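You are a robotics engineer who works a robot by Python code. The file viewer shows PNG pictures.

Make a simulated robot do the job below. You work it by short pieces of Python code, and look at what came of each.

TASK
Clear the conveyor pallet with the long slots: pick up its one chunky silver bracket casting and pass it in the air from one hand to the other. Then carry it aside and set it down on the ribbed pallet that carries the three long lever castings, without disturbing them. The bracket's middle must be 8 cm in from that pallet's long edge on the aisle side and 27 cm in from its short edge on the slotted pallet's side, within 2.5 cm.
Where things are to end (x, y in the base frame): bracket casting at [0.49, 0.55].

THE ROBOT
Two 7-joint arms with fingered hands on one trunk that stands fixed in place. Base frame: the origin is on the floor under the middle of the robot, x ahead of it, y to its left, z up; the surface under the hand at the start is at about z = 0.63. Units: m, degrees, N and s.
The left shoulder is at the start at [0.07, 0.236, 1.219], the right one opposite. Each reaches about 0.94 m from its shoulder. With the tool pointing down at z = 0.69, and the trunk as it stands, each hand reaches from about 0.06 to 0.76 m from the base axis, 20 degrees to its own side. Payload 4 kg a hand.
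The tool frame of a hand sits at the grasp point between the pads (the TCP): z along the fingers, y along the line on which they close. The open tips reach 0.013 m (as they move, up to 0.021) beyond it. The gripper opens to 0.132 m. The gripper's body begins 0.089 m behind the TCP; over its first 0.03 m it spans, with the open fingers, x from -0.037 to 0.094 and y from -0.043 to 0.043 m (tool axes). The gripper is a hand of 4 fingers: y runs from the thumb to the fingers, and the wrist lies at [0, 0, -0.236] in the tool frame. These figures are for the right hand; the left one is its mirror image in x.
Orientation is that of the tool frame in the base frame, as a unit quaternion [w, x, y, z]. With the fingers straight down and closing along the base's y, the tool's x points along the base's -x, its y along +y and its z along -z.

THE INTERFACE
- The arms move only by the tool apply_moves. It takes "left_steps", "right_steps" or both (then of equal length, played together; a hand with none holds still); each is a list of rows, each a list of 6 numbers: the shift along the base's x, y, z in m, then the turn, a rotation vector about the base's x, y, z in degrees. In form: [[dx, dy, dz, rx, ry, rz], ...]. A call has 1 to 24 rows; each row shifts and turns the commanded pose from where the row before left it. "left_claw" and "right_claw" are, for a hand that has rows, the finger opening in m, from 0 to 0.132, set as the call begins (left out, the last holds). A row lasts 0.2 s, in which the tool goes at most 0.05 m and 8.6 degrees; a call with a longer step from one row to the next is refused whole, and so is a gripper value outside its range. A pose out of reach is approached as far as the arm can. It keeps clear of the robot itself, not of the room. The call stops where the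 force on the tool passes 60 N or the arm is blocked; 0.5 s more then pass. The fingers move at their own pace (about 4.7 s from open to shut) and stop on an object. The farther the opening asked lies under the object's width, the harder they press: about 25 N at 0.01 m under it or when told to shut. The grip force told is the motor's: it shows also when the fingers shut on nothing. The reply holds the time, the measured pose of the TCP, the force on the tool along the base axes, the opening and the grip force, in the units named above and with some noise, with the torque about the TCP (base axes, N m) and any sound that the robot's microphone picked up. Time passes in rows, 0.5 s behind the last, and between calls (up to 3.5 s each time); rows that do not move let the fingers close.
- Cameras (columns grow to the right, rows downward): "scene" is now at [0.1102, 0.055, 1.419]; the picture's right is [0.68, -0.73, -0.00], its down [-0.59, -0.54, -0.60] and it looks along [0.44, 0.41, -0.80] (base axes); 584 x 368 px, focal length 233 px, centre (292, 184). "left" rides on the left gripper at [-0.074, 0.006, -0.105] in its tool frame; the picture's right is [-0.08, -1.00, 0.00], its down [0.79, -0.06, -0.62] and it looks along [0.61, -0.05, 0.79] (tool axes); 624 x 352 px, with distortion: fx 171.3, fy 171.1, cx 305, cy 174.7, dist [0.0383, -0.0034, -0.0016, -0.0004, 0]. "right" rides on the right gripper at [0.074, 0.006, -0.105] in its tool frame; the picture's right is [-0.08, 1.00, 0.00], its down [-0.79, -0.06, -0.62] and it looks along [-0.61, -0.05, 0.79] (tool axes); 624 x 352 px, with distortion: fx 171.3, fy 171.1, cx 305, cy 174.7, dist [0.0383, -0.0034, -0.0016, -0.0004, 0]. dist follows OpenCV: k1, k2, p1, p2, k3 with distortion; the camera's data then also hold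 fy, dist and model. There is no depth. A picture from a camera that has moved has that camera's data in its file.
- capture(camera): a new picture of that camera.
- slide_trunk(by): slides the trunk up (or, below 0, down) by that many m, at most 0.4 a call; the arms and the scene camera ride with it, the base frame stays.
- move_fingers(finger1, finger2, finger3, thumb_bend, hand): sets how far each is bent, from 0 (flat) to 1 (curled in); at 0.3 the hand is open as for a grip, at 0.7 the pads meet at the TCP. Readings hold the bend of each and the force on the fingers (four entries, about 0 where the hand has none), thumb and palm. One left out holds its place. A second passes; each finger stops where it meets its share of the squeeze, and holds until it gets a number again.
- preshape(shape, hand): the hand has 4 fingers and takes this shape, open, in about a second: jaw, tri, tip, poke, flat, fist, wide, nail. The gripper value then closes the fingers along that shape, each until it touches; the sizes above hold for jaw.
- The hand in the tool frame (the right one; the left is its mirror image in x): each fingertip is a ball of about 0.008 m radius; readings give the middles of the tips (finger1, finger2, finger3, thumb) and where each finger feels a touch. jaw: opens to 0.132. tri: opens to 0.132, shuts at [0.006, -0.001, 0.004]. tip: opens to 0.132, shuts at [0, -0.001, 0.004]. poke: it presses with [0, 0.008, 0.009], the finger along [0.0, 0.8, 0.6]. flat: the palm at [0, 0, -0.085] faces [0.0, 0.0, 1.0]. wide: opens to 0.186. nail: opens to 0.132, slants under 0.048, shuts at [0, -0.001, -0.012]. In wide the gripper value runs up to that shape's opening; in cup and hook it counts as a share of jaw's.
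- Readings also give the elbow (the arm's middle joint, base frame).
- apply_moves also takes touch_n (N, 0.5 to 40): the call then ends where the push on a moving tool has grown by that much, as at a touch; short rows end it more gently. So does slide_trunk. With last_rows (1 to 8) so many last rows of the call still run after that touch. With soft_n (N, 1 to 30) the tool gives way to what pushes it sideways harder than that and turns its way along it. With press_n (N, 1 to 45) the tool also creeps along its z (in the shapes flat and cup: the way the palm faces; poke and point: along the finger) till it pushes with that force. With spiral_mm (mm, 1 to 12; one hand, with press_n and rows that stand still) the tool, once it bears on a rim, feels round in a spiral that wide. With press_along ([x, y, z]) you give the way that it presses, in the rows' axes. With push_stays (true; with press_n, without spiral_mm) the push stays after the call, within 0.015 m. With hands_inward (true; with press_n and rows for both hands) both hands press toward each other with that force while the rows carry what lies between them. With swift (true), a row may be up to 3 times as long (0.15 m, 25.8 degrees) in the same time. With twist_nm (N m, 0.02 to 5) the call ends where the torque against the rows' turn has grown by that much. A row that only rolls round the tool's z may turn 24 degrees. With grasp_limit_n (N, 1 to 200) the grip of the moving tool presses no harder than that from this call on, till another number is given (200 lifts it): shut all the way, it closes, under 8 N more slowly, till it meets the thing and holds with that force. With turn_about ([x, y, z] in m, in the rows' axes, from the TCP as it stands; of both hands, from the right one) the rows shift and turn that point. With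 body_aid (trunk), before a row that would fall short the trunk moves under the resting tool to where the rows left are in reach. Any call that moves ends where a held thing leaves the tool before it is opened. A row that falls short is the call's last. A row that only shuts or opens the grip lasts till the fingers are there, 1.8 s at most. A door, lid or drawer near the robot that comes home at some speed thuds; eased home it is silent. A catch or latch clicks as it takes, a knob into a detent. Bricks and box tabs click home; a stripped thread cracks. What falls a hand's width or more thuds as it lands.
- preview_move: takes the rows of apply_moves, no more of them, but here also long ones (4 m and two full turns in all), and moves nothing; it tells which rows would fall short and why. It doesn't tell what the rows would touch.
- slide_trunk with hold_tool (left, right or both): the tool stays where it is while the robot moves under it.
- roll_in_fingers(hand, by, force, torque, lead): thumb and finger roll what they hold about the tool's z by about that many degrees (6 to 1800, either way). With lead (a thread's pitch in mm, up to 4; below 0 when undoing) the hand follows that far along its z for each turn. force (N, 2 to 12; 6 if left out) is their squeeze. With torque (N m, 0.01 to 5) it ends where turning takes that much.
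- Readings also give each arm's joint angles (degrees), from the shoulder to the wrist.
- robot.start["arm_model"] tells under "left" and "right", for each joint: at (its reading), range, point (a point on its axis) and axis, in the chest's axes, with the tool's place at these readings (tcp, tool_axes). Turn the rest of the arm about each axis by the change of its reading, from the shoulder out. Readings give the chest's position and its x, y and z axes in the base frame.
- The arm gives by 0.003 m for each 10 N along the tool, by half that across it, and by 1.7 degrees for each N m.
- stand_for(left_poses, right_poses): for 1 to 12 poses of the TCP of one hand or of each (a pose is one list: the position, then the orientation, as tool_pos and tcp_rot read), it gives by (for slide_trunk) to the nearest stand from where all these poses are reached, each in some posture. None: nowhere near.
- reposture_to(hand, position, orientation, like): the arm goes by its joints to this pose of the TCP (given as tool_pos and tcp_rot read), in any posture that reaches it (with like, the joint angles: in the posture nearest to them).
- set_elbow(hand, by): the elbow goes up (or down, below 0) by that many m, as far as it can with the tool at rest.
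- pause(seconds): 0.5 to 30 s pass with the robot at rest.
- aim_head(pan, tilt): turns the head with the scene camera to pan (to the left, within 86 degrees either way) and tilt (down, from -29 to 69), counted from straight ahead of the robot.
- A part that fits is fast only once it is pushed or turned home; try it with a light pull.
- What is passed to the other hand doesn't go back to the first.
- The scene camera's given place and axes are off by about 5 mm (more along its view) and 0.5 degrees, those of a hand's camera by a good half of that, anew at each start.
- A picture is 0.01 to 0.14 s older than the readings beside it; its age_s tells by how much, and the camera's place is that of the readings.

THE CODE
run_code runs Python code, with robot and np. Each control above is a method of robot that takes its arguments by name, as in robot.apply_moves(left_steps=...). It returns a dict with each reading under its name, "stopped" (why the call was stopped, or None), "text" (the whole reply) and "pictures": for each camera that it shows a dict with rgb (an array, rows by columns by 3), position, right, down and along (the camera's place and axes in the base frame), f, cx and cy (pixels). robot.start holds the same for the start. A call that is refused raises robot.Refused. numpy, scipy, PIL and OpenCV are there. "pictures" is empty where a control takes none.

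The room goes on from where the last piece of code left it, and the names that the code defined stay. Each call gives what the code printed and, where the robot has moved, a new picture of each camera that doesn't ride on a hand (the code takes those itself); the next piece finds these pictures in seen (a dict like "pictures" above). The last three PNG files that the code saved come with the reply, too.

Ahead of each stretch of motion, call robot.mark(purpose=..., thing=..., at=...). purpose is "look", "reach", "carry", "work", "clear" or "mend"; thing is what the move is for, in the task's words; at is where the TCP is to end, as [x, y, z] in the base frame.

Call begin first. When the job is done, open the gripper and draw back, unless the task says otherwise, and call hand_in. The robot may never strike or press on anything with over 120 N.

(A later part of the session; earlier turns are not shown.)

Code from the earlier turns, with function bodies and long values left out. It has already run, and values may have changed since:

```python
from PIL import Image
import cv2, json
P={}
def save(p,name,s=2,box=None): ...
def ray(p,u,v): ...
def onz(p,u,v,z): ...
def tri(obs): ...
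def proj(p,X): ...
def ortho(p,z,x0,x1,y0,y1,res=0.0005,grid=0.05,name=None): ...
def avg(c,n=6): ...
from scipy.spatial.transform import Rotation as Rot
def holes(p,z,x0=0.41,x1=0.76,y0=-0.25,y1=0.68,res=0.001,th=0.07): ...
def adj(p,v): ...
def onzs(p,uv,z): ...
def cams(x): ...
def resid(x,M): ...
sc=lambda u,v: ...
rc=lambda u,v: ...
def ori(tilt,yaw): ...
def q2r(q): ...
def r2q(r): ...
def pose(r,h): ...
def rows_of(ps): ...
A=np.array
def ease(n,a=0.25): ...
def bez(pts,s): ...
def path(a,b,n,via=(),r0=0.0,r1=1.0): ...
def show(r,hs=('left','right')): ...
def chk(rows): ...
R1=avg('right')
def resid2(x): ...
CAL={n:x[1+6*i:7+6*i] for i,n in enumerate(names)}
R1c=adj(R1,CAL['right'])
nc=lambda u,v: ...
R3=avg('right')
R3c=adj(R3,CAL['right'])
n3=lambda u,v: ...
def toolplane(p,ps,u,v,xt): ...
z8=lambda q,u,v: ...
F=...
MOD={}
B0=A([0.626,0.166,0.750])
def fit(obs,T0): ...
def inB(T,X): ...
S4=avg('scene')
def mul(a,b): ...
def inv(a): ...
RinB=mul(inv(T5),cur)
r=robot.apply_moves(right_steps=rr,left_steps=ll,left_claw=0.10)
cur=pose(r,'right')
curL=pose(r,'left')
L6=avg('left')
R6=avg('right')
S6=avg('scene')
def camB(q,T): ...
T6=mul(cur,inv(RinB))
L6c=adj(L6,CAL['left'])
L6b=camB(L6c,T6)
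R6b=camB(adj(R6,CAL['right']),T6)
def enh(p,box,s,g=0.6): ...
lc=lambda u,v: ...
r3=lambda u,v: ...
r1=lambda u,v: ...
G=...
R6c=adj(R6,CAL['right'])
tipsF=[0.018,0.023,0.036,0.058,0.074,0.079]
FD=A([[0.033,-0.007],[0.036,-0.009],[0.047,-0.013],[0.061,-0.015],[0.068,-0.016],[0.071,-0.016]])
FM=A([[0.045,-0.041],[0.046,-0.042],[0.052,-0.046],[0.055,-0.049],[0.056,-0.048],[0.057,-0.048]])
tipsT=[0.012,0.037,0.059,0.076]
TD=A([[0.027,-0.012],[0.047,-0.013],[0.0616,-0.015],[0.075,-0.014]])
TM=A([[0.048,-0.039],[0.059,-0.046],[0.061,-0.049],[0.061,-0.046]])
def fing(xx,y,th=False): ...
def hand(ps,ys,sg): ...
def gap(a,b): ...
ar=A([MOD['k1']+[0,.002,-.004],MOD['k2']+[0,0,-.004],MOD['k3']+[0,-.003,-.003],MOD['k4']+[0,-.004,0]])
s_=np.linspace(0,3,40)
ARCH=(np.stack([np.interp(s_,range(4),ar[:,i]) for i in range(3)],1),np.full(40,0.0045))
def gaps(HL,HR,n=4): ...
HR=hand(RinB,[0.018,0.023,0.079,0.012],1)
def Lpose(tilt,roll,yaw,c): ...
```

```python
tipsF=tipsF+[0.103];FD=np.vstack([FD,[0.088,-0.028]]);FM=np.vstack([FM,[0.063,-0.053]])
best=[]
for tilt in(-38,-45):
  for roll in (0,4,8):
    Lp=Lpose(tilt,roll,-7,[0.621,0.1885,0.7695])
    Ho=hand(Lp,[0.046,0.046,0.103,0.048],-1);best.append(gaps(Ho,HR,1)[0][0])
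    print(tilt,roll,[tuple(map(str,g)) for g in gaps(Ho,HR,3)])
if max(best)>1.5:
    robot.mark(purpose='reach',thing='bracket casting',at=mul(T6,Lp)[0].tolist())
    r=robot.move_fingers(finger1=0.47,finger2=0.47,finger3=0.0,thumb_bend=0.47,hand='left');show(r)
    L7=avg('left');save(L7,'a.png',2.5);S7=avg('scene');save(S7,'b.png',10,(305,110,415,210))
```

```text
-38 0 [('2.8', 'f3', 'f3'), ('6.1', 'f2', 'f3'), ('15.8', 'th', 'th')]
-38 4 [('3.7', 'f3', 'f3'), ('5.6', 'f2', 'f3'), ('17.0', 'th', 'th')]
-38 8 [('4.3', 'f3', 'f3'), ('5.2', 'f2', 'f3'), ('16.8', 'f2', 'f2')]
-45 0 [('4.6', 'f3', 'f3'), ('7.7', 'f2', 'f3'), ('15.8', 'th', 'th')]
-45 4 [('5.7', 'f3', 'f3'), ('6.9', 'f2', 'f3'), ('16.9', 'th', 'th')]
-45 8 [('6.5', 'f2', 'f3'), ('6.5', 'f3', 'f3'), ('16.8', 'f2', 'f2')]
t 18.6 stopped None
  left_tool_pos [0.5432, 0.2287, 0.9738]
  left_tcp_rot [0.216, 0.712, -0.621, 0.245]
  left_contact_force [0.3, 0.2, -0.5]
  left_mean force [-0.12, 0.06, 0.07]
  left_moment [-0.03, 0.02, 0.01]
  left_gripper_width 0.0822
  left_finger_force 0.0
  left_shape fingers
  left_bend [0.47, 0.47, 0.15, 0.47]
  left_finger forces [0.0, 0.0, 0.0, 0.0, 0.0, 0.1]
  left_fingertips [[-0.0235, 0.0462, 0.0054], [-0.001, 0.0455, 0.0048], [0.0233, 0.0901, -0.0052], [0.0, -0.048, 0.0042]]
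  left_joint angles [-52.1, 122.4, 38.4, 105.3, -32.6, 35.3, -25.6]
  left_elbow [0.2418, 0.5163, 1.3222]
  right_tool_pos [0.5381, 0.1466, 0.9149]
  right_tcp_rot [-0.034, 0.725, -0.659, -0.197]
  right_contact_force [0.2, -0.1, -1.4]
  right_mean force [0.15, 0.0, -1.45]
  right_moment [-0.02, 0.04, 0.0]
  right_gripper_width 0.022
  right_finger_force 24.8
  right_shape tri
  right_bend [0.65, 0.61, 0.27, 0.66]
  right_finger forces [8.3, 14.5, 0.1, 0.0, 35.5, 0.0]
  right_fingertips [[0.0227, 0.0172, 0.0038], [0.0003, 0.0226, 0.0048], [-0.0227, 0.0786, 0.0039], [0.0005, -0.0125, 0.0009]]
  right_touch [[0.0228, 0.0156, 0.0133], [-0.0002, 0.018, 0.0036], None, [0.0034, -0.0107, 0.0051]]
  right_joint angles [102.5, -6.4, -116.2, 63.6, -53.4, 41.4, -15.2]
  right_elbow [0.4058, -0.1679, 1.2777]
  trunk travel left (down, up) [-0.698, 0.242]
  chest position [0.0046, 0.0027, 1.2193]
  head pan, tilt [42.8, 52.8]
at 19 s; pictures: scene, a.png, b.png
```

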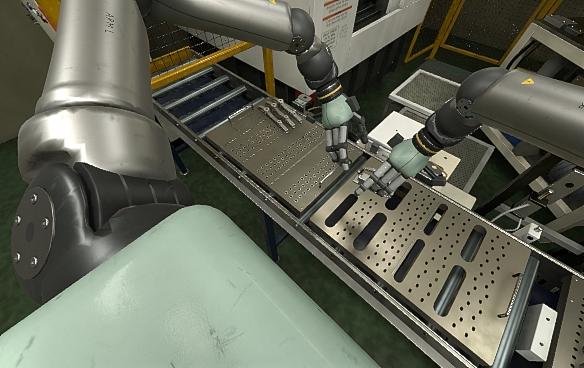

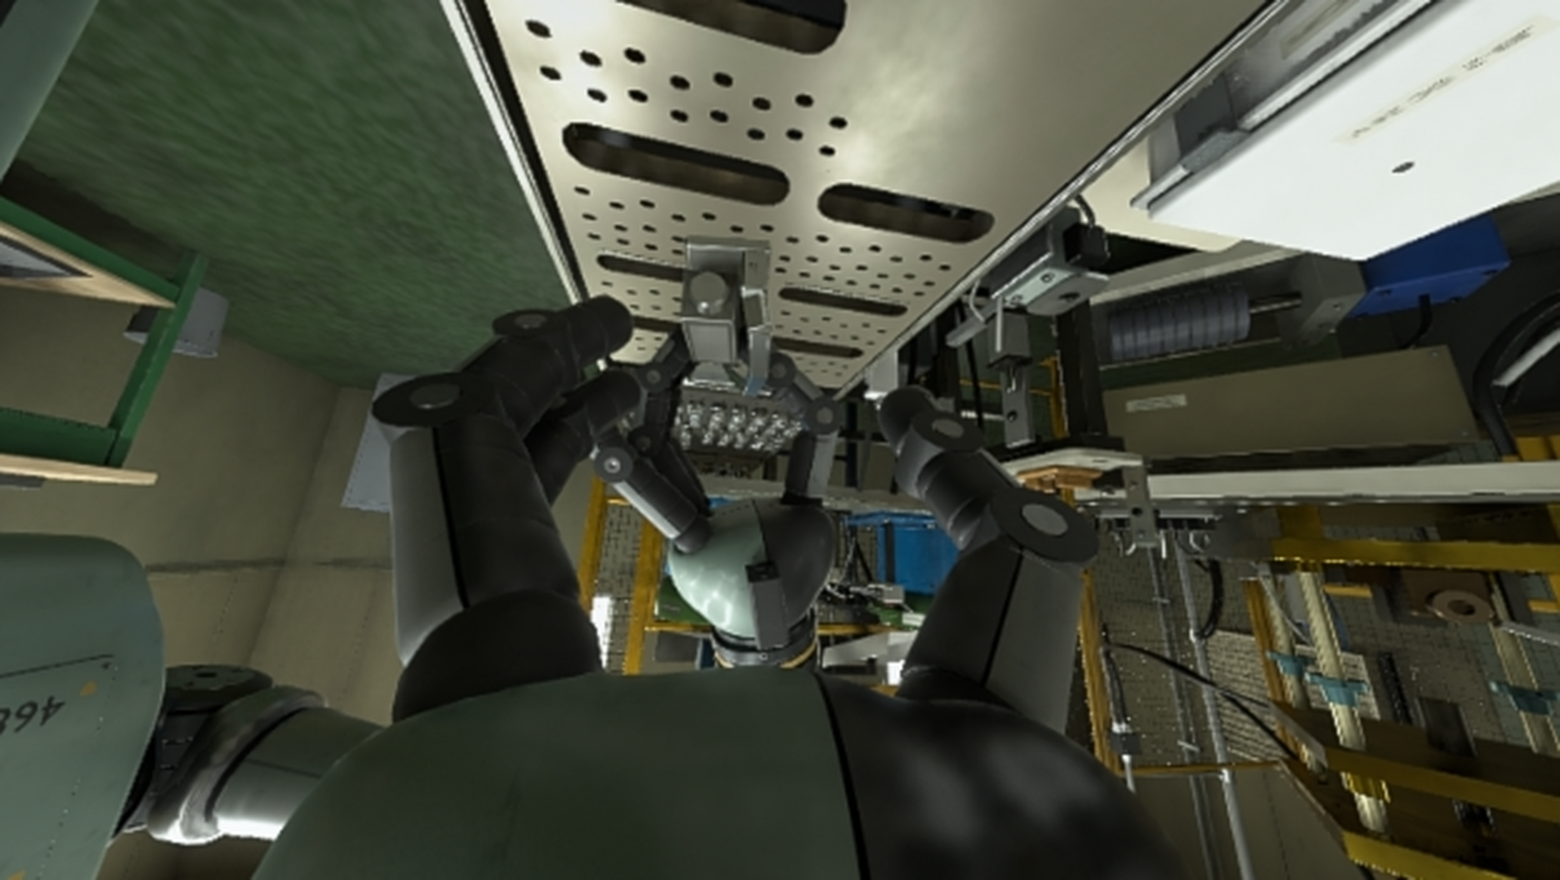

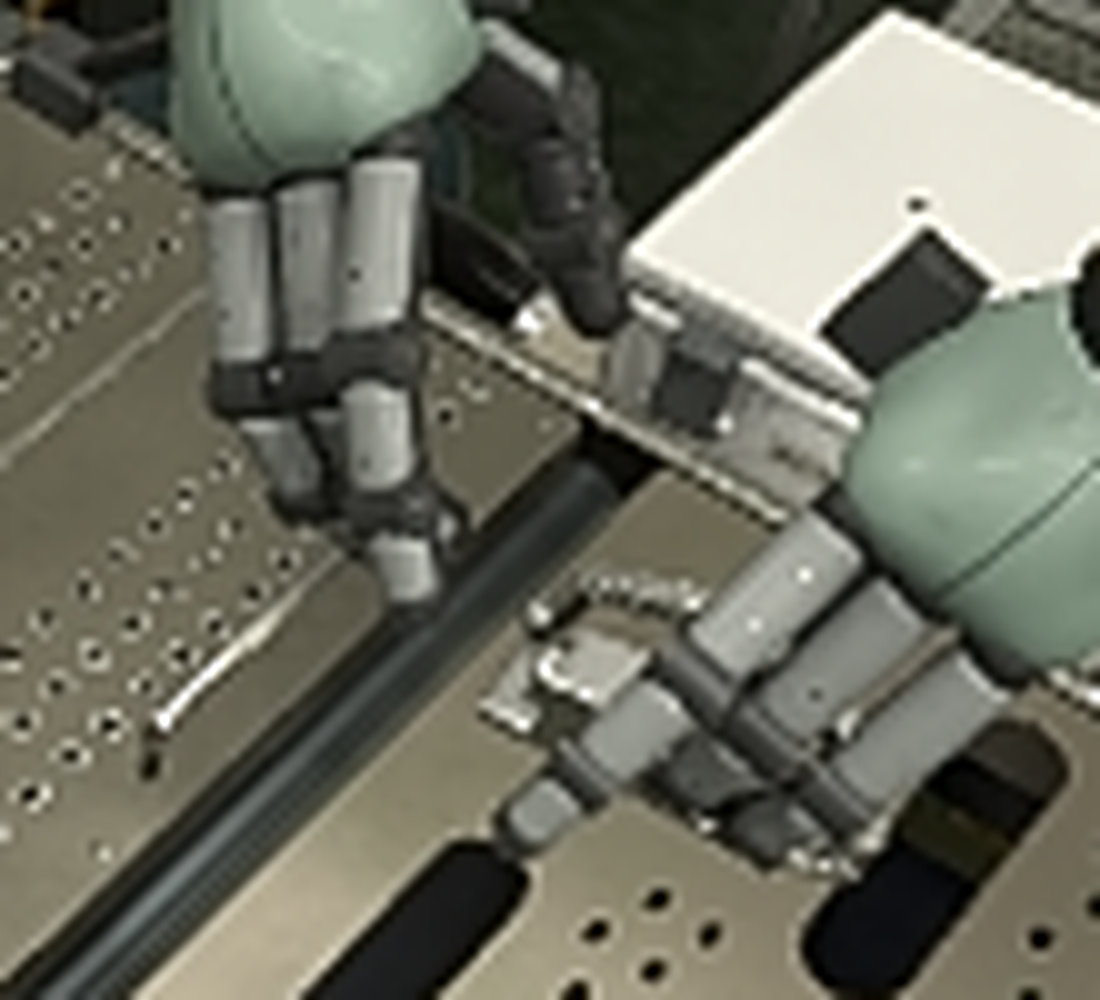

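```python
curL=pose(r,'left');cur=pose(r,'right');T6=mul(cur,inv(RinB))
Lp=Lpose(-42,8,-7,[0.621,0.1880,0.7700]);gL=mul(T6,Lp)
mid=(gL[0]+gL[1].apply([-0.004,0,-0.028]),gL[1])
ps=path(curL,mid,9,via=[gL[0]+gL[1].apply([-0.008,0,-0.06])])
for p in ps[1:]+path(mid,gL,5)[1:]:
    print([[tuple(map(str,g)) for g in gaps(hand(mul(inv(T6),p),[0.046,0.046,y3,0.048],-1),{**HR,'arch':ARCH},2)] for y3 in (0.09,0.103)])
ll=rows_of(ps);chk(ll)
pv=robot.preview_move(left_steps=ll+rows_of([mid,gL]))['text'];print(pv);assert pv.startswith('every row')
robot.mark(purpose='reach',thing='bracket casting',at=gL[0].tolist())
r=robot.apply_moves(left_steps=ll);show(r)
curL=pose(r,'left');print(mid[0]-curL[0])
L8=avg('left');save(L8,'a.png',6,(200,70,400,230));S8=avg('scene');save(S8,'b.png',10,(315,120,425,220))
```

```text
[[('36.0', 'f3', 'f3'), ('51.9', 'f2', 'f3')], [('40.4', 'f3', 'f3'), ('51.9', 'f2', 'f3')]]
[[('33.2', 'f3', 'f3'), ('48.2', 'f2', 'f3')], [('38.4', 'f3', 'f3'), ('48.2', 'f2', 'f3')]]
[[('29.6', 'f3', 'f3'), ('42.8', 'th', 'arch')], [('35.7', 'f3', 'f3'), ('42.8', 'th', 'arch')]]
[[('25.7', 'f3', 'f3'), ('35.3', 'th', 'arch')], [('32.6', 'f3', 'f3'), ('35.3', 'th', 'arch')]]
[[('21.5', 'f3', 'f3'), ('28.1', 'th', 'arch')], [('28.1', 'th', 'arch'), ('29.2', 'f3', 'f3')]]
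[[('16.9', 'f3', 'f3'), ('21.8', 'th', 'arch')], [('21.8', 'th', 'arch'), ('25.7', 'f3', 'f3')]]
[[('12.2', 'f3', 'f3'), ('16.8', 'th', 'arch')], [('16.8', 'th', 'arch'), ('22.2', 'f3', 'f3')]]
[[('8.4', 'f3', 'f3'), ('14.4', 'th', 'arch')], [('14.4', 'th', 'arch'), ('19.1', 'f2', 'f3')]]
[[('7.1', 'f3', 'f3'), ('14.2', 'th', 'arch')], [('14.2', 'th', 'arch'), ('17.7', 'f2', 'f3')]]
[[('5.3', 'f3', 'f3'), ('14.4', 'th', 'arch')], [('14.4', 'th', 'arch'), ('16.0', 'f2', 'f3')]]
[[('2.5', 'f3', 'f3'), ('12.9', 'f2', 'f3')], [('12.9', 'f2', 'f3'), ('13.8', 'f3', 'f3')]]
[[('-0.4', 'f3', 'f3'), ('9.9', 'f2', 'f3')], [('9.9', 'f2', 'f3'), ('10.9', 'f3', 'f3')]]
[[('-3.2', 'f3', 'f3'), ('6.8', 'f2', 'f3')], [('6.8', 'f2', 'f3'), ('7.9', 'f3', 'f3')]]
[[('-4.8', 'f3', 'f3'), ('5.5', 'f2', 'f3')], [('5.5', 'f2', 'f3'), ('5.8', 'f3', 'f3')]]
9 0.008165782940345444 1.1888312749106762
every row is in reach
left fingertips at the last pose, as now bent (base frame): [[0.48, 0.179, 0.902], [0.484, 0.162, 0.917], [0.446, 0.146, 0.946], [0.577, 0.176, 0.905]]
t 20.9 stopped None
  left_tool_pos [0.5285, 0.1933, 0.9333]
  left_tcp_rot [0.282, 0.72, -0.592, 0.227]
  left_contact_force [0.1, -0.2, 1.3]
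  left_moment [0.01, 0.02, 0.01]
  left_gripper_width 0.0821
  left_finger_force 0.2
  left_shape fingers
  left_bend [0.47, 0.47, 0.01, 0.47]
  left_finger forces [0.1, 0.0, 0.1, 0.0, 0.1, 0.1]
  left_fingertips [[-0.0235, 0.0462, 0.0054], [-0.001, 0.0455, 0.0048], [0.023, 0.1034, -0.013], [0.0, -0.048, 0.0042]]
  left_joint angles [-57.6, 128.0, 32.6, 103.9, -18.4, 37.9, -16.6]
  left_elbow [0.2731, 0.5001, 1.3194]
  right_tool_pos [0.538, 0.1462, 0.915]
  right_tcp_rot [-0.034, 0.725, -0.659, -0.197]
  right_contact_force [0.0, 0.1, -1.8]
  right_moment [-0.06, 0.0, 0.01]
  right_gripper_width 0.022
  right_finger_force 25.2
  right_shape tri
  right_bend [0.65, 0.61, 0.27, 0.66]
  right_finger forces [8.3, 14.5, 0.0, 0.0, 35.6, 0.0]
  right_fingertips [[0.0227, 0.0172, 0.0038], [0.0003, 0.0226, 0.0048], [-0.0227, 0.0786, 0.0039], [0.0005, -0.0125, 0.0009]]
  right_touch [[0.0217, 0.0152, 0.0134], [-0.0002, 0.0177, 0.0039], None, [0.0027, -0.0096, 0.0057]]
  right_joint angles [102.4, -6.3, -116.3, 63.6, -53.4, 41.3, -15.2]
  right_elbow [0.4064, -0.169, 1.2826]
  left joints allow a turn about the tool's z of [170.0, -190.0]
  trunk travel left (down, up) [-0.698, 0.242]
  chest position [0.0053, 0.0032, 1.2197]
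  head pan, tilt [42.8, 52.8]
[ 0.0008  0.0005 -0.0021]
at 21 s; pictures: scene, a.png, b.png
```

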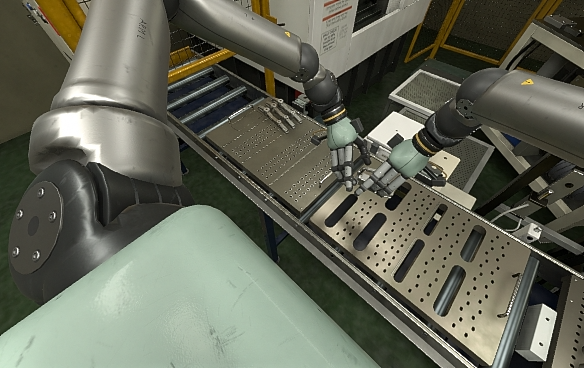

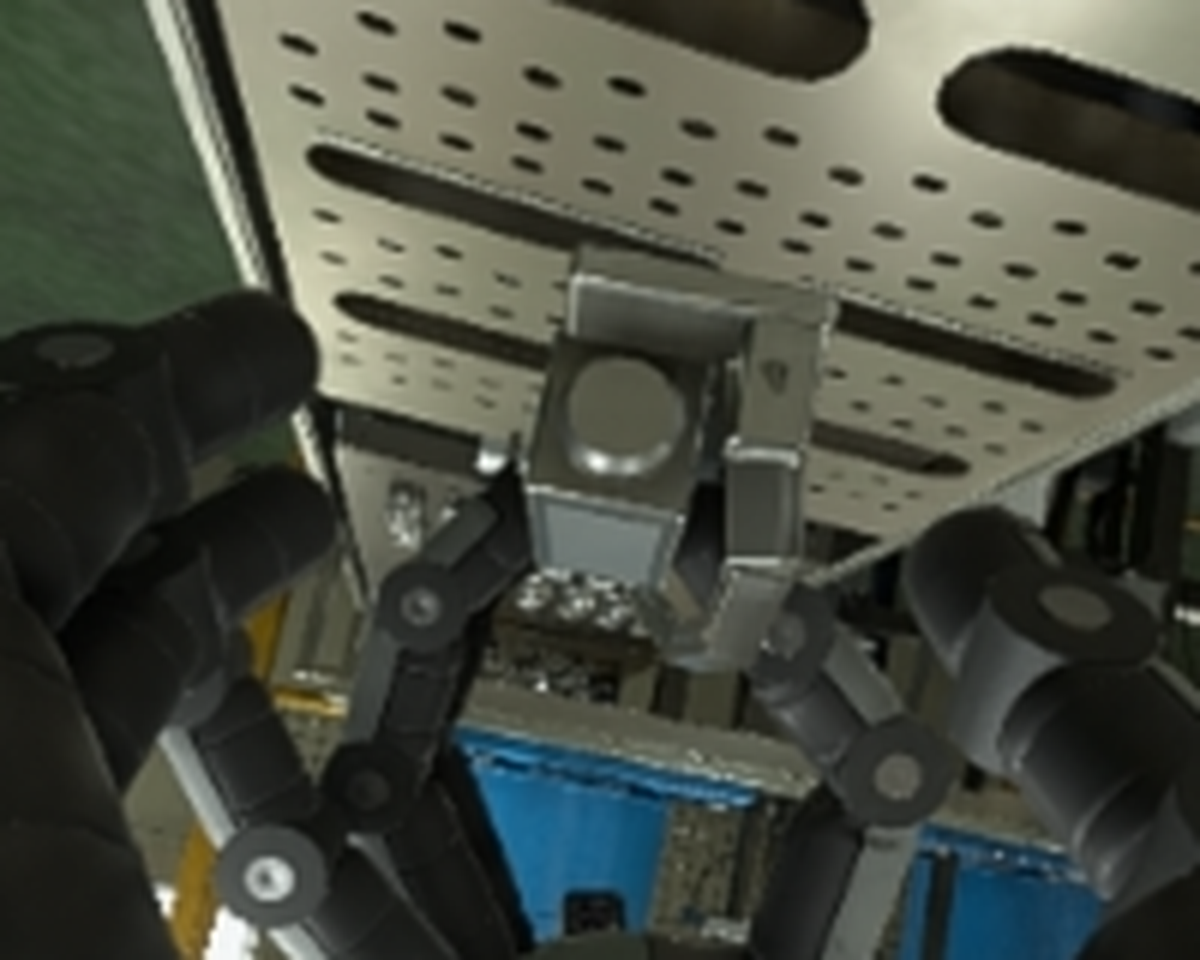

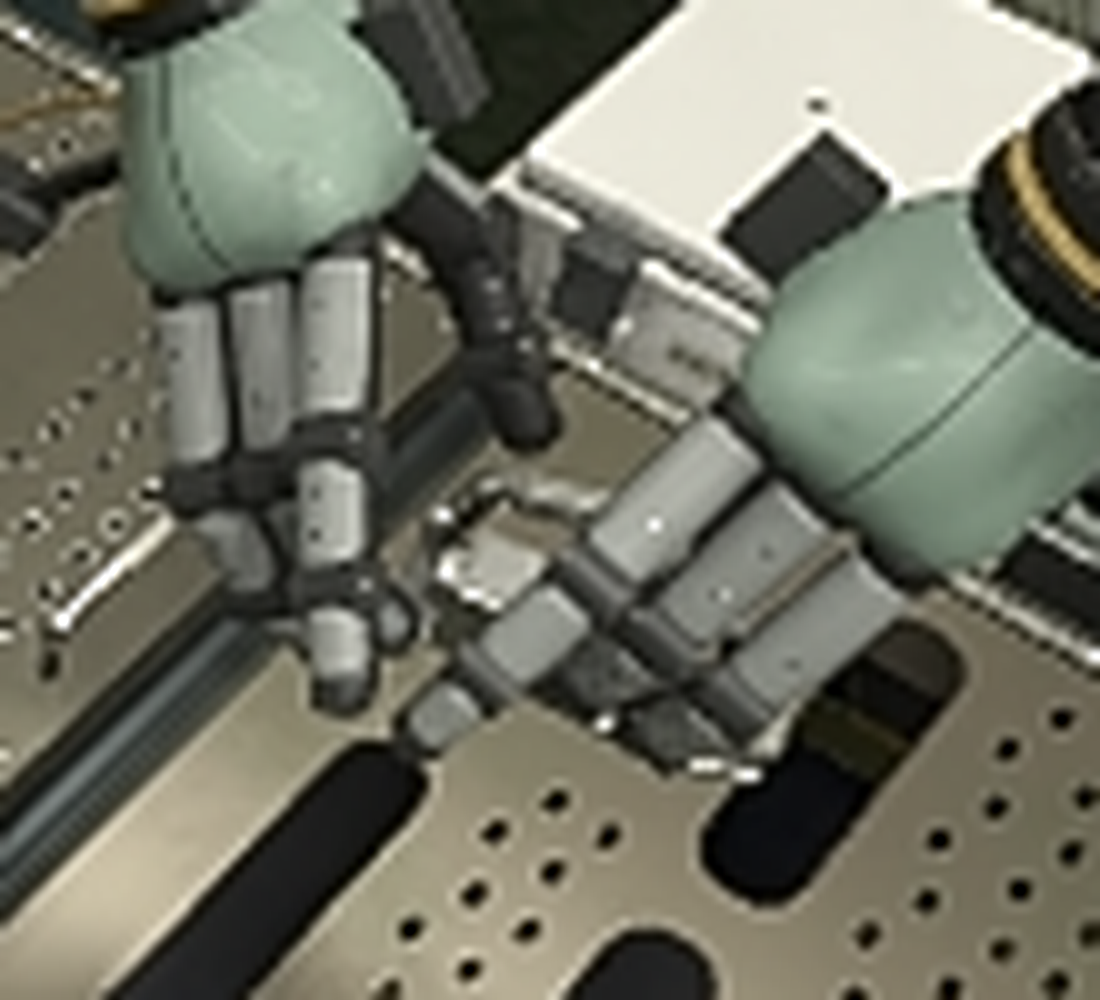

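```python
cur=pose(r,'right');T8=mul(cur,inv(RinB))
R8=avg('right');R8c=adj(R8,CAL['right']);L8c=adj(L8,CAL['left'])
MOD['baseFL']=A([0.6491,0.2142,0.755])
def over(q,T,box,s):
    im=Image.fromarray(q['rgb']).crop(box);im=A(im.resize((im.width*s,im.height*s),Image.LANCZOS)).copy()
    for k in MOD:
        u=(proj(camB(q,T),MOD[k])[0]-box[:2])*s
        cv2.circle(im,tuple(int(a) for a in u),4,(255,0,0),-1);cv2.putText(im,k,(int(u[0])+5,int(u[1])),0,0.45,(255,255,0),1)
    return im
Image.fromarray(np.hstack([over(R8c,T8,(265,80,350,215),8),over(L8c,T8,(270,80,355,215),8)])).save('a.png')
l8=lambda u,v:(L8c,200+u/6,70+v/6);l6=lambda u,v:(L6c,265+u/10,70+v/10)
for k,a,b in [('NL',(527,486),(80,578)),('FL',(685,517),(290,592)),('baseNL',(576,277),(100,290)),('baseFL',(830,322),(432,305)),('k4',(762,450),(365,465)),('k3',(760,567),(385,622)),('legfoot',(750,322),(330,310)),('spot',(775,375),(360,370))]:
    X,e=tri([l8(*a),l6(*b)]);print(k,inB(T8,X),MOD.get(k),np.round(e,4))
```

```text
NL [0.6125 0.2091 0.7832] [0.6104 0.202  0.7815] [0.0006 0.0006]
FL [0.6341 0.2054 0.7826] [0.6341 0.2009 0.781 ] [0.0007 0.0007]
baseNL [0.6164 0.2247 0.7607] [0.6149 0.2163 0.7554] [0.0005 0.0005]
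baseFL [0.6486 0.2183 0.7578] [0.6491 0.2142 0.755 ] [0.001 0.001]
k4 [0.6429 0.2197 0.7769] [0.6419 0.2129 0.7724] [0.0009 0.0009]
k3 [0.6451 0.2121 0.7896] [0.647  0.2079 0.7884] [0.0007 0.0007]
legfoot [0.6388 0.223  0.762 ] None [0.001 0.001]
spot [0.6426 0.2234 0.7688] None [0.0006 0.0006]
at 21 s; pictures: a.png
```

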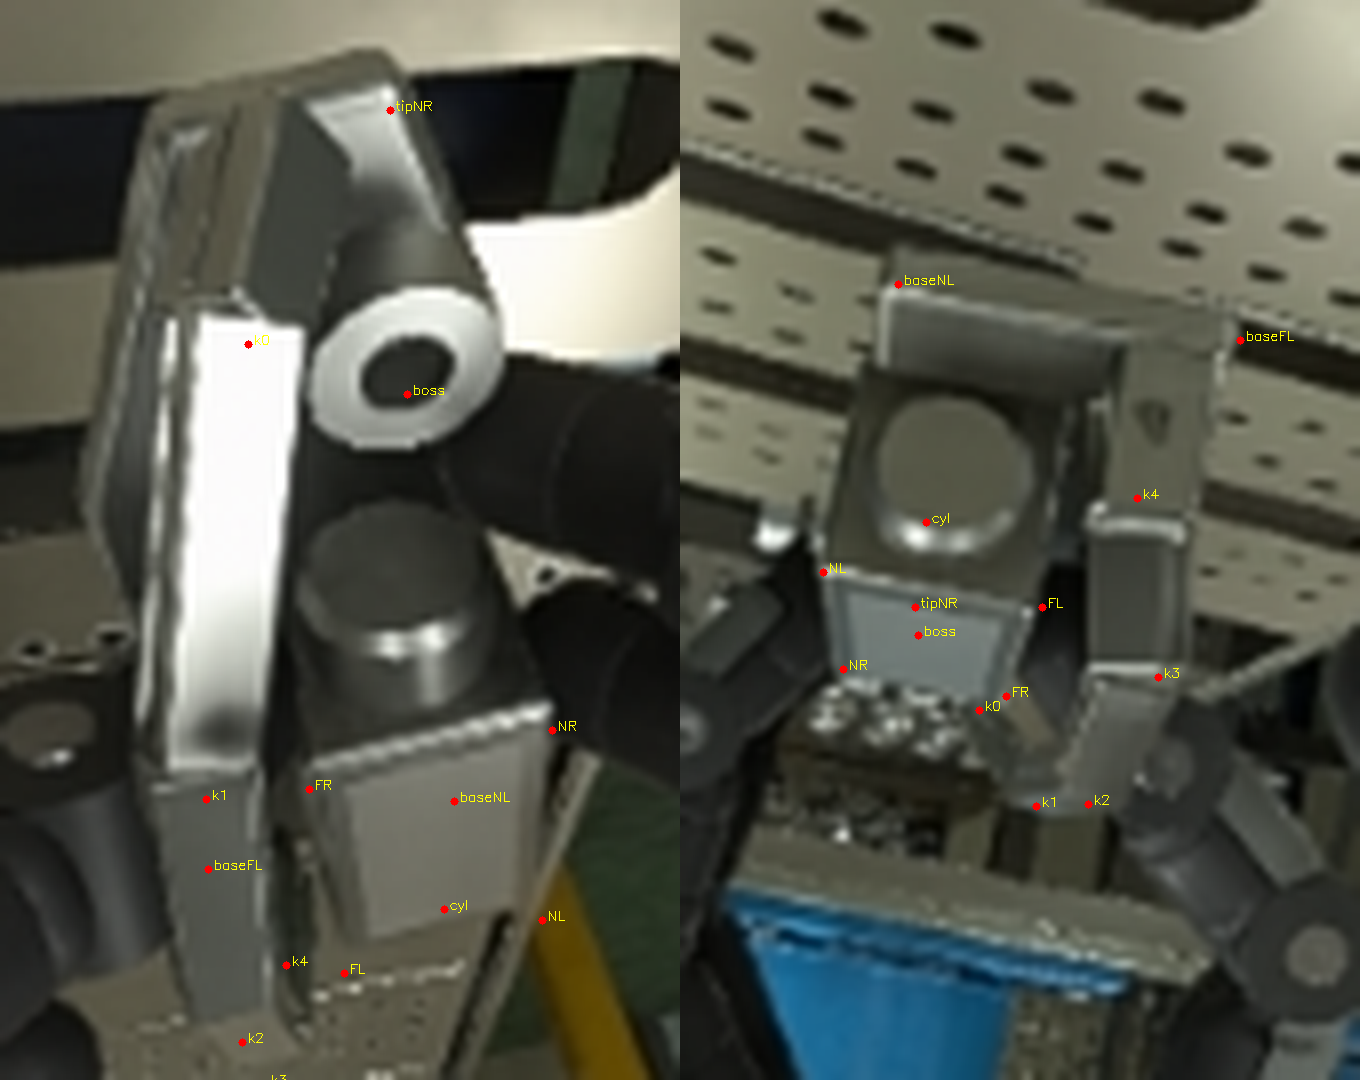

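```python
o8=[(k,(R8c,265+u/8,80+v/8)) for k,(u,v) in dict(boss=(408,369),NR=(551,707),FR=(312,765),NL=(528,908),FL=(345,945),k1=(208,778),k0=(250,318),tipNR=(392,88)).items()]
o8+=[(k,l8(*uv)) for k,uv in dict(NL=(527,486),FL=(685,517),baseNL=(576,277),baseFL=(830,322),k3=(765,567),NR=(537,567),FR=(660,590)).items()]
T8=fit(o8,T8);RinB8=mul(inv(T8),cur)
print(inB(T8,cur[0]+cur[1].apply(r['right_fingertips'])))
HR=hand(RinB8,[0.018,0.023,0.079,0.012],1)
Lp=Lpose(-42,8,-7,[0.621,0.1885,0.7705]);gL=mul(T8,Lp)
print(gaps(hand(Lp,[0.046,0.046,0.103,0.048],-1),HR),gaps(hand(Lp,[0.017,0.019,0.103,0.019],-1),{**HR,'arch':ARCH}))
ll=rows_of(path(curL,gL,6));chk(ll);print(gL[0]-curL[0])
robot.mark(purpose='reach',thing='bracket casting',at=gL[0].tolist())
r=robot.apply_moves(left_steps=ll,touch_n=4);show(r)
curL=pose(r,'left');print(gL[0]-curL[0]);print(inB(T8,curL[0]+curL[1].apply(r['left_fingertips'])))
L9=avg('left');save(L9,'a.png',6,(200,70,400,230));S9=avg('scene');save(S9,'b.png',10,(315,120,425,220));R9=avg('right');save(R9,'c.png',6,(200,80,400,260))
```

```text
rms 0.7633533345817013 [0.5404 0.1461 0.8902] [-0.7583 -0.3195 15.3898]
[[0.6021 0.1492 0.7673]
 [0.6011 0.1709 0.7752]
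 [0.5517 0.1989 0.796 ]
 [0.6357 0.1647 0.7712]]
[(np.float64(4.1), 'f2', 'f3'), (np.float64(5.1), 'f3', 'f3'), (np.float64(15.2), 'f2', 'f2'), (np.float64(15.9), 'th', 'th')] [(np.float64(-0.4), 'th', 'arch'), (np.float64(3.7), 'f2', 'f2'), (np.float64(5.1), 'f3', 'f3'), (np.float64(6.5), 'th', 'th')]
6 0.0063502907015904955 0.19896717864896274
[ 0.001  -0.0239 -0.0201]
t 22.8 stopped None
  left_tool_pos [0.5295, 0.1688, 0.9109]
  left_tcp_rot [0.284, 0.72, -0.587, 0.235]
  left_contact_force [0.5, -0.1, 0.0]
  left_moment [0.02, 0.0, -0.02]
  left_gripper_width 0.0821
  left_finger_force 0.0
  left_shape fingers
  left_bend [0.47, 0.47, 0.01, 0.47]
  left_finger forces [0.0, 0.1, 0.1, 0.0, 0.1, 0.0]
  left_fingertips [[-0.0235, 0.0462, 0.0054], [-0.001, 0.0455, 0.0048], [0.023, 0.1034, -0.013], [0.0, -0.048, 0.0042]]
  left_joint angles [-61.1, 131.4, 31.6, 104.1, -12.0, 34.4, -13.7]
  left_elbow [0.2954, 0.4856, 1.3147]
  right_tool_pos [0.5379, 0.1463, 0.9149]
  right_tcp_rot [-0.034, 0.725, -0.659, -0.197]
  right_contact_force [0.7, 0.8, -1.7]
  right_moment [0.02, -0.01, -0.04]
  right_gripper_width 0.022
  right_finger_force 24.8
  right_shape tri
  right_bend [0.65, 0.61, 0.27, 0.66]
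  right_finger forces [8.2, 14.5, 0.1, 0.1, 35.7, 0.1]
  right_fingertips [[0.0227, 0.0172, 0.0038], [0.0003, 0.0226, 0.0048], [-0.0227, 0.0786, 0.0039], [0.0005, -0.0125, 0.0009]]
  right_touch [[0.022, 0.0155, 0.0134], [0.0, 0.0174, 0.0043], None, [0.0025, -0.0098, 0.0061]]
  right_joint angles [102.3, -6.4, -116.3, 63.6, -53.3, 41.3, -15.2]
  right_elbow [0.4064, -0.169, 1.2826]
  left joints allow a turn about the tool's z of [170.0, -190.0]
  trunk travel left (down, up) [-0.698, 0.242]
  chest position [0.0053, 0.0034, 1.2202]
  head pan, tilt [42.8, 52.8]
[-0.      0.0006  0.0023]
[[0.5751 0.2099 0.7579]
 [0.576  0.1934 0.7732]
 [0.5224 0.1936 0.8102]
 [0.6681 0.1822 0.7613]]
at 23 s; pictures: scene, a.png, b.png, c.png
```

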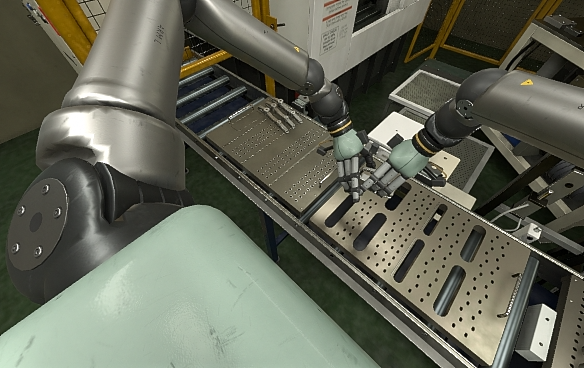

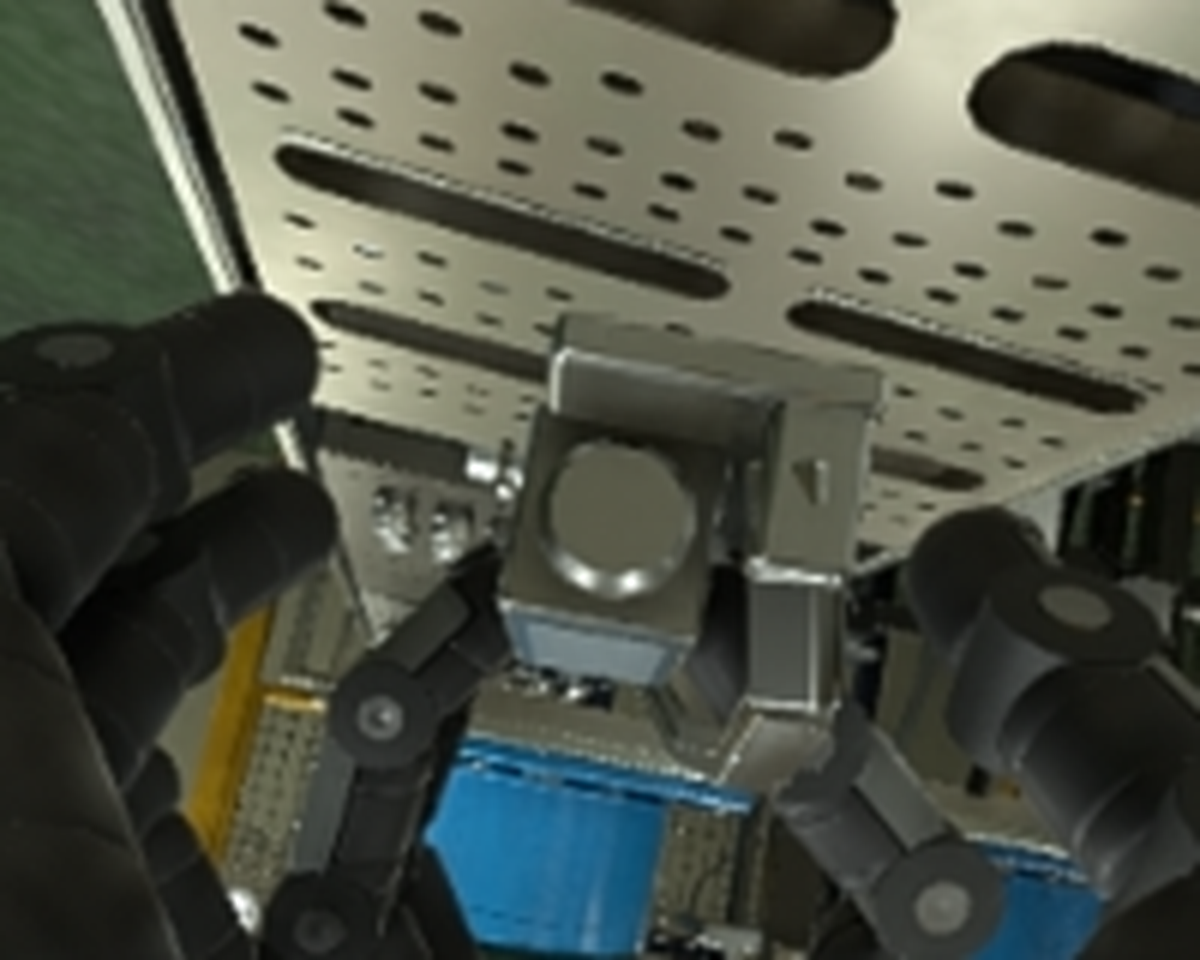

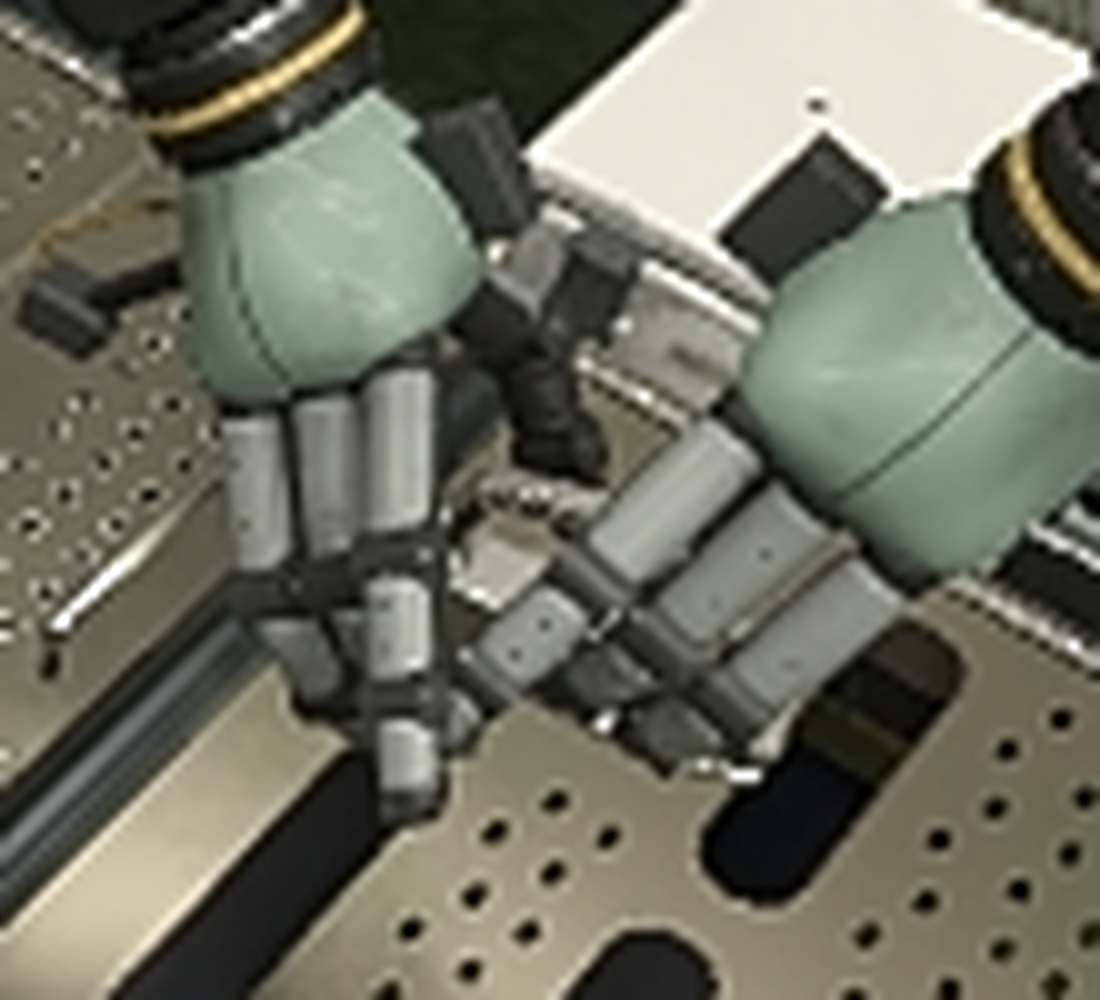

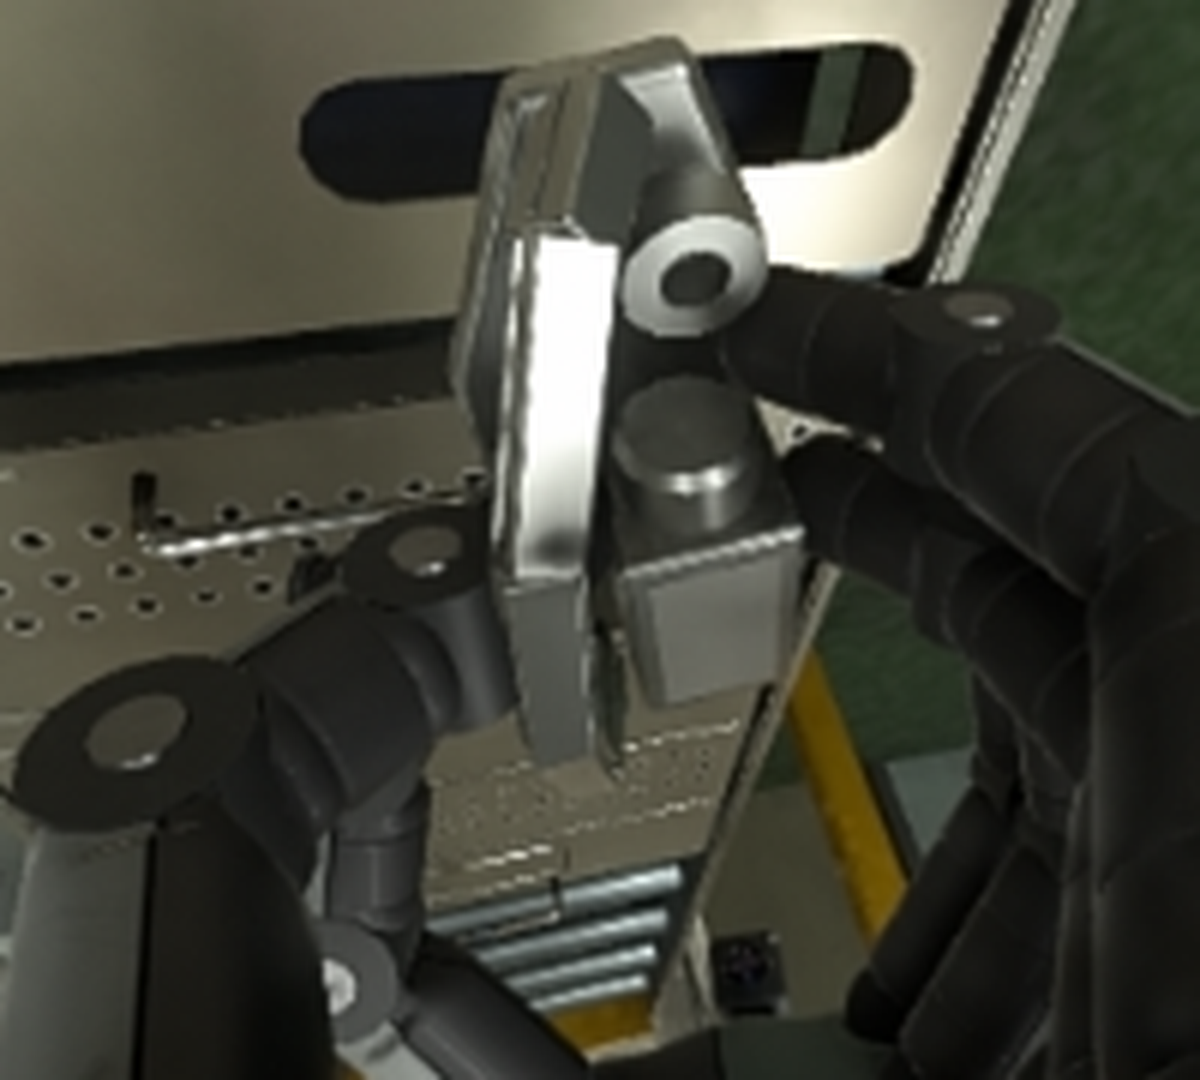

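```python
L9c=adj(L9,CAL['left']);l9=lambda u,v:(L9c,200+u/6,70+v/6)
o9=o8[:8]+[(k,l9(*uv)) for k,uv in dict(NL=(500,603),FL=(697,642),baseNL=(560,352),baseFL=(878,402),k3=(800,708),NR=(517,657),FR=(662,685)).items()]
T9=fit(o9,T8)
for nm,X in [('th edge',[0,-0.028,0.004]),('th',[0,-0.019,0.002]),('f2',[0,0.019,0.005]),('f1',[-0.023,0.016,0.005])]:
    W_=curL[0]+curL[1].apply(X);print(nm,inB(T9,W_),(proj(L9c,W_)[0]-[200,70])*6)
Image.fromarray(over(L9c,T9,(260,100,370,215),8)).save('a.png')
```

```text
rms 0.5969557856473566 [0.5401 0.1471 0.8891] [-0.7183 -0.0268 15.2197]
th edge [0.6483 0.1837 0.7654] [821.2655 567.5867]
th [0.6398 0.186  0.7681] [755.732  571.7844]
f2 [0.6019 0.1883 0.7709] [468.4054 540.5643]
f1 [0.6047 0.2052 0.7553] [489.8572 378.2282]
at 23 s; pictures: a.png
```

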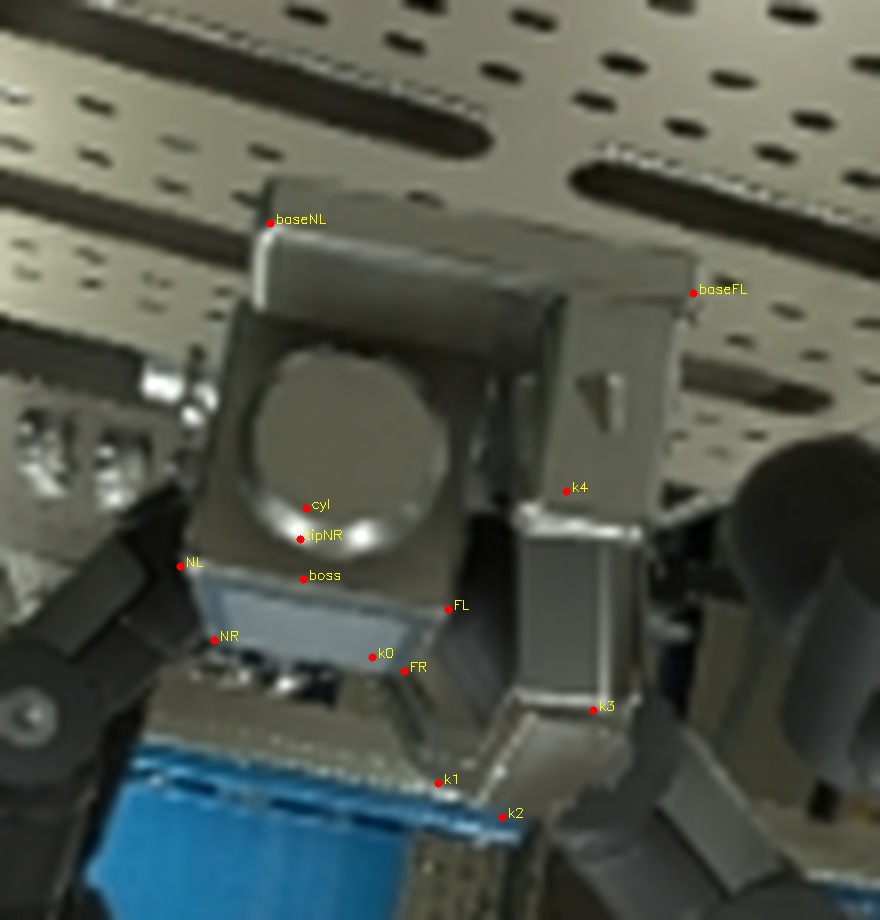

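```python
d=A([0,0.001,0.0015])
robot.mark(purpose='reach',thing='bracket casting',at=(curL[0]+d).tolist())
r=robot.apply_moves(left_steps=[[*d,0,0,0]])
r=robot.move_fingers(finger1=0.72,finger2=0.75,thumb_bend=0.75,hand='left');show(r)
curL=pose(r,'left');cur=pose(r,'right');print(inB(T9,curL[0]+curL[1].apply(r['left_fingertips'])))
L10=avg('left');save(L10,'a.png',6,(200,70,400,230));R10=avg('right');save(R10,'c.png',6,(200,80,400,260))
```

```text
t 24.6 stopped None
  left_tool_pos [0.5324, 0.1718, 0.9136]
  left_tcp_rot [0.282, 0.721, -0.587, 0.237]
  left_contact_force [4.7, 1.9, -0.2]
  left_mean force [2.13, 0.73, -0.2]
  left_moment [0.01, -0.14, 0.12]
  left_gripper_width 0.0322
  left_finger_force 15.3
  left_shape fingers
  left_bend [0.6, 0.6, 0.01, 0.67]
  left_finger forces [5.5, 6.8, 0.1, 0.0, 17.3, 0.1]
  left_fingertips [[-0.0226, 0.0235, 0.0069], [0.0005, 0.0254, 0.0051], [0.023, 0.1034, -0.013], [-0.0004, -0.018, 0.0045]]
  left_touch [[-0.0224, 0.0174, 0.0064], [0.0001, 0.0197, 0.0052], None, [-0.0057, -0.0197, 0.0165]]
  left_joint angles [-60.7, 131.2, 31.5, 104.0, -12.2, 34.2, -13.8]
  left_elbow [0.2893, 0.4866, 1.3151]
  right_tool_pos [0.5358, 0.1459, 0.9151]
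  right_tcp_rot [-0.033, 0.725, -0.658, -0.199]
  right_contact_force [-4.6, -1.4, -0.9]
  right_mean force [-2.04, -0.65, -1.37]
  right_moment [-0.03, 0.1, 0.01]
  right_gripper_width 0.0216
  right_finger_force 25.1
  right_shape tri
  right_bend [0.65, 0.61, 0.27, 0.66]
  right_finger forces [9.1, 17.1, 0.0, 0.0, 33.2, 0.1]
  right_fingertips [[0.023, 0.018, 0.0038], [0.0003, 0.0226, 0.0048], [-0.0227, 0.0786, 0.0039], [0.0008, -0.0109, 0.0013]]
  right_touch [[0.0222, 0.0151, 0.0136], [0.0002, 0.0191, 0.0035], None, [0.0029, -0.0099, 0.0064]]
  right_joint angles [102.3, -6.4, -116.3, 63.7, -53.5, 41.5, -15.3]
  right_elbow [0.4064, -0.169, 1.2826]
  trunk travel left (down, up) [-0.698, 0.242]
  chest position [0.0054, 0.0033, 1.2201]
  head pan, tilt [42.8, 52.8]
[[0.6006 0.2065 0.7578]
 [0.5992 0.1906 0.7746]
 [0.5254 0.1941 0.8129]
 [0.642  0.1869 0.7689]]
at 25 s; pictures: scene, a.png, c.png
```

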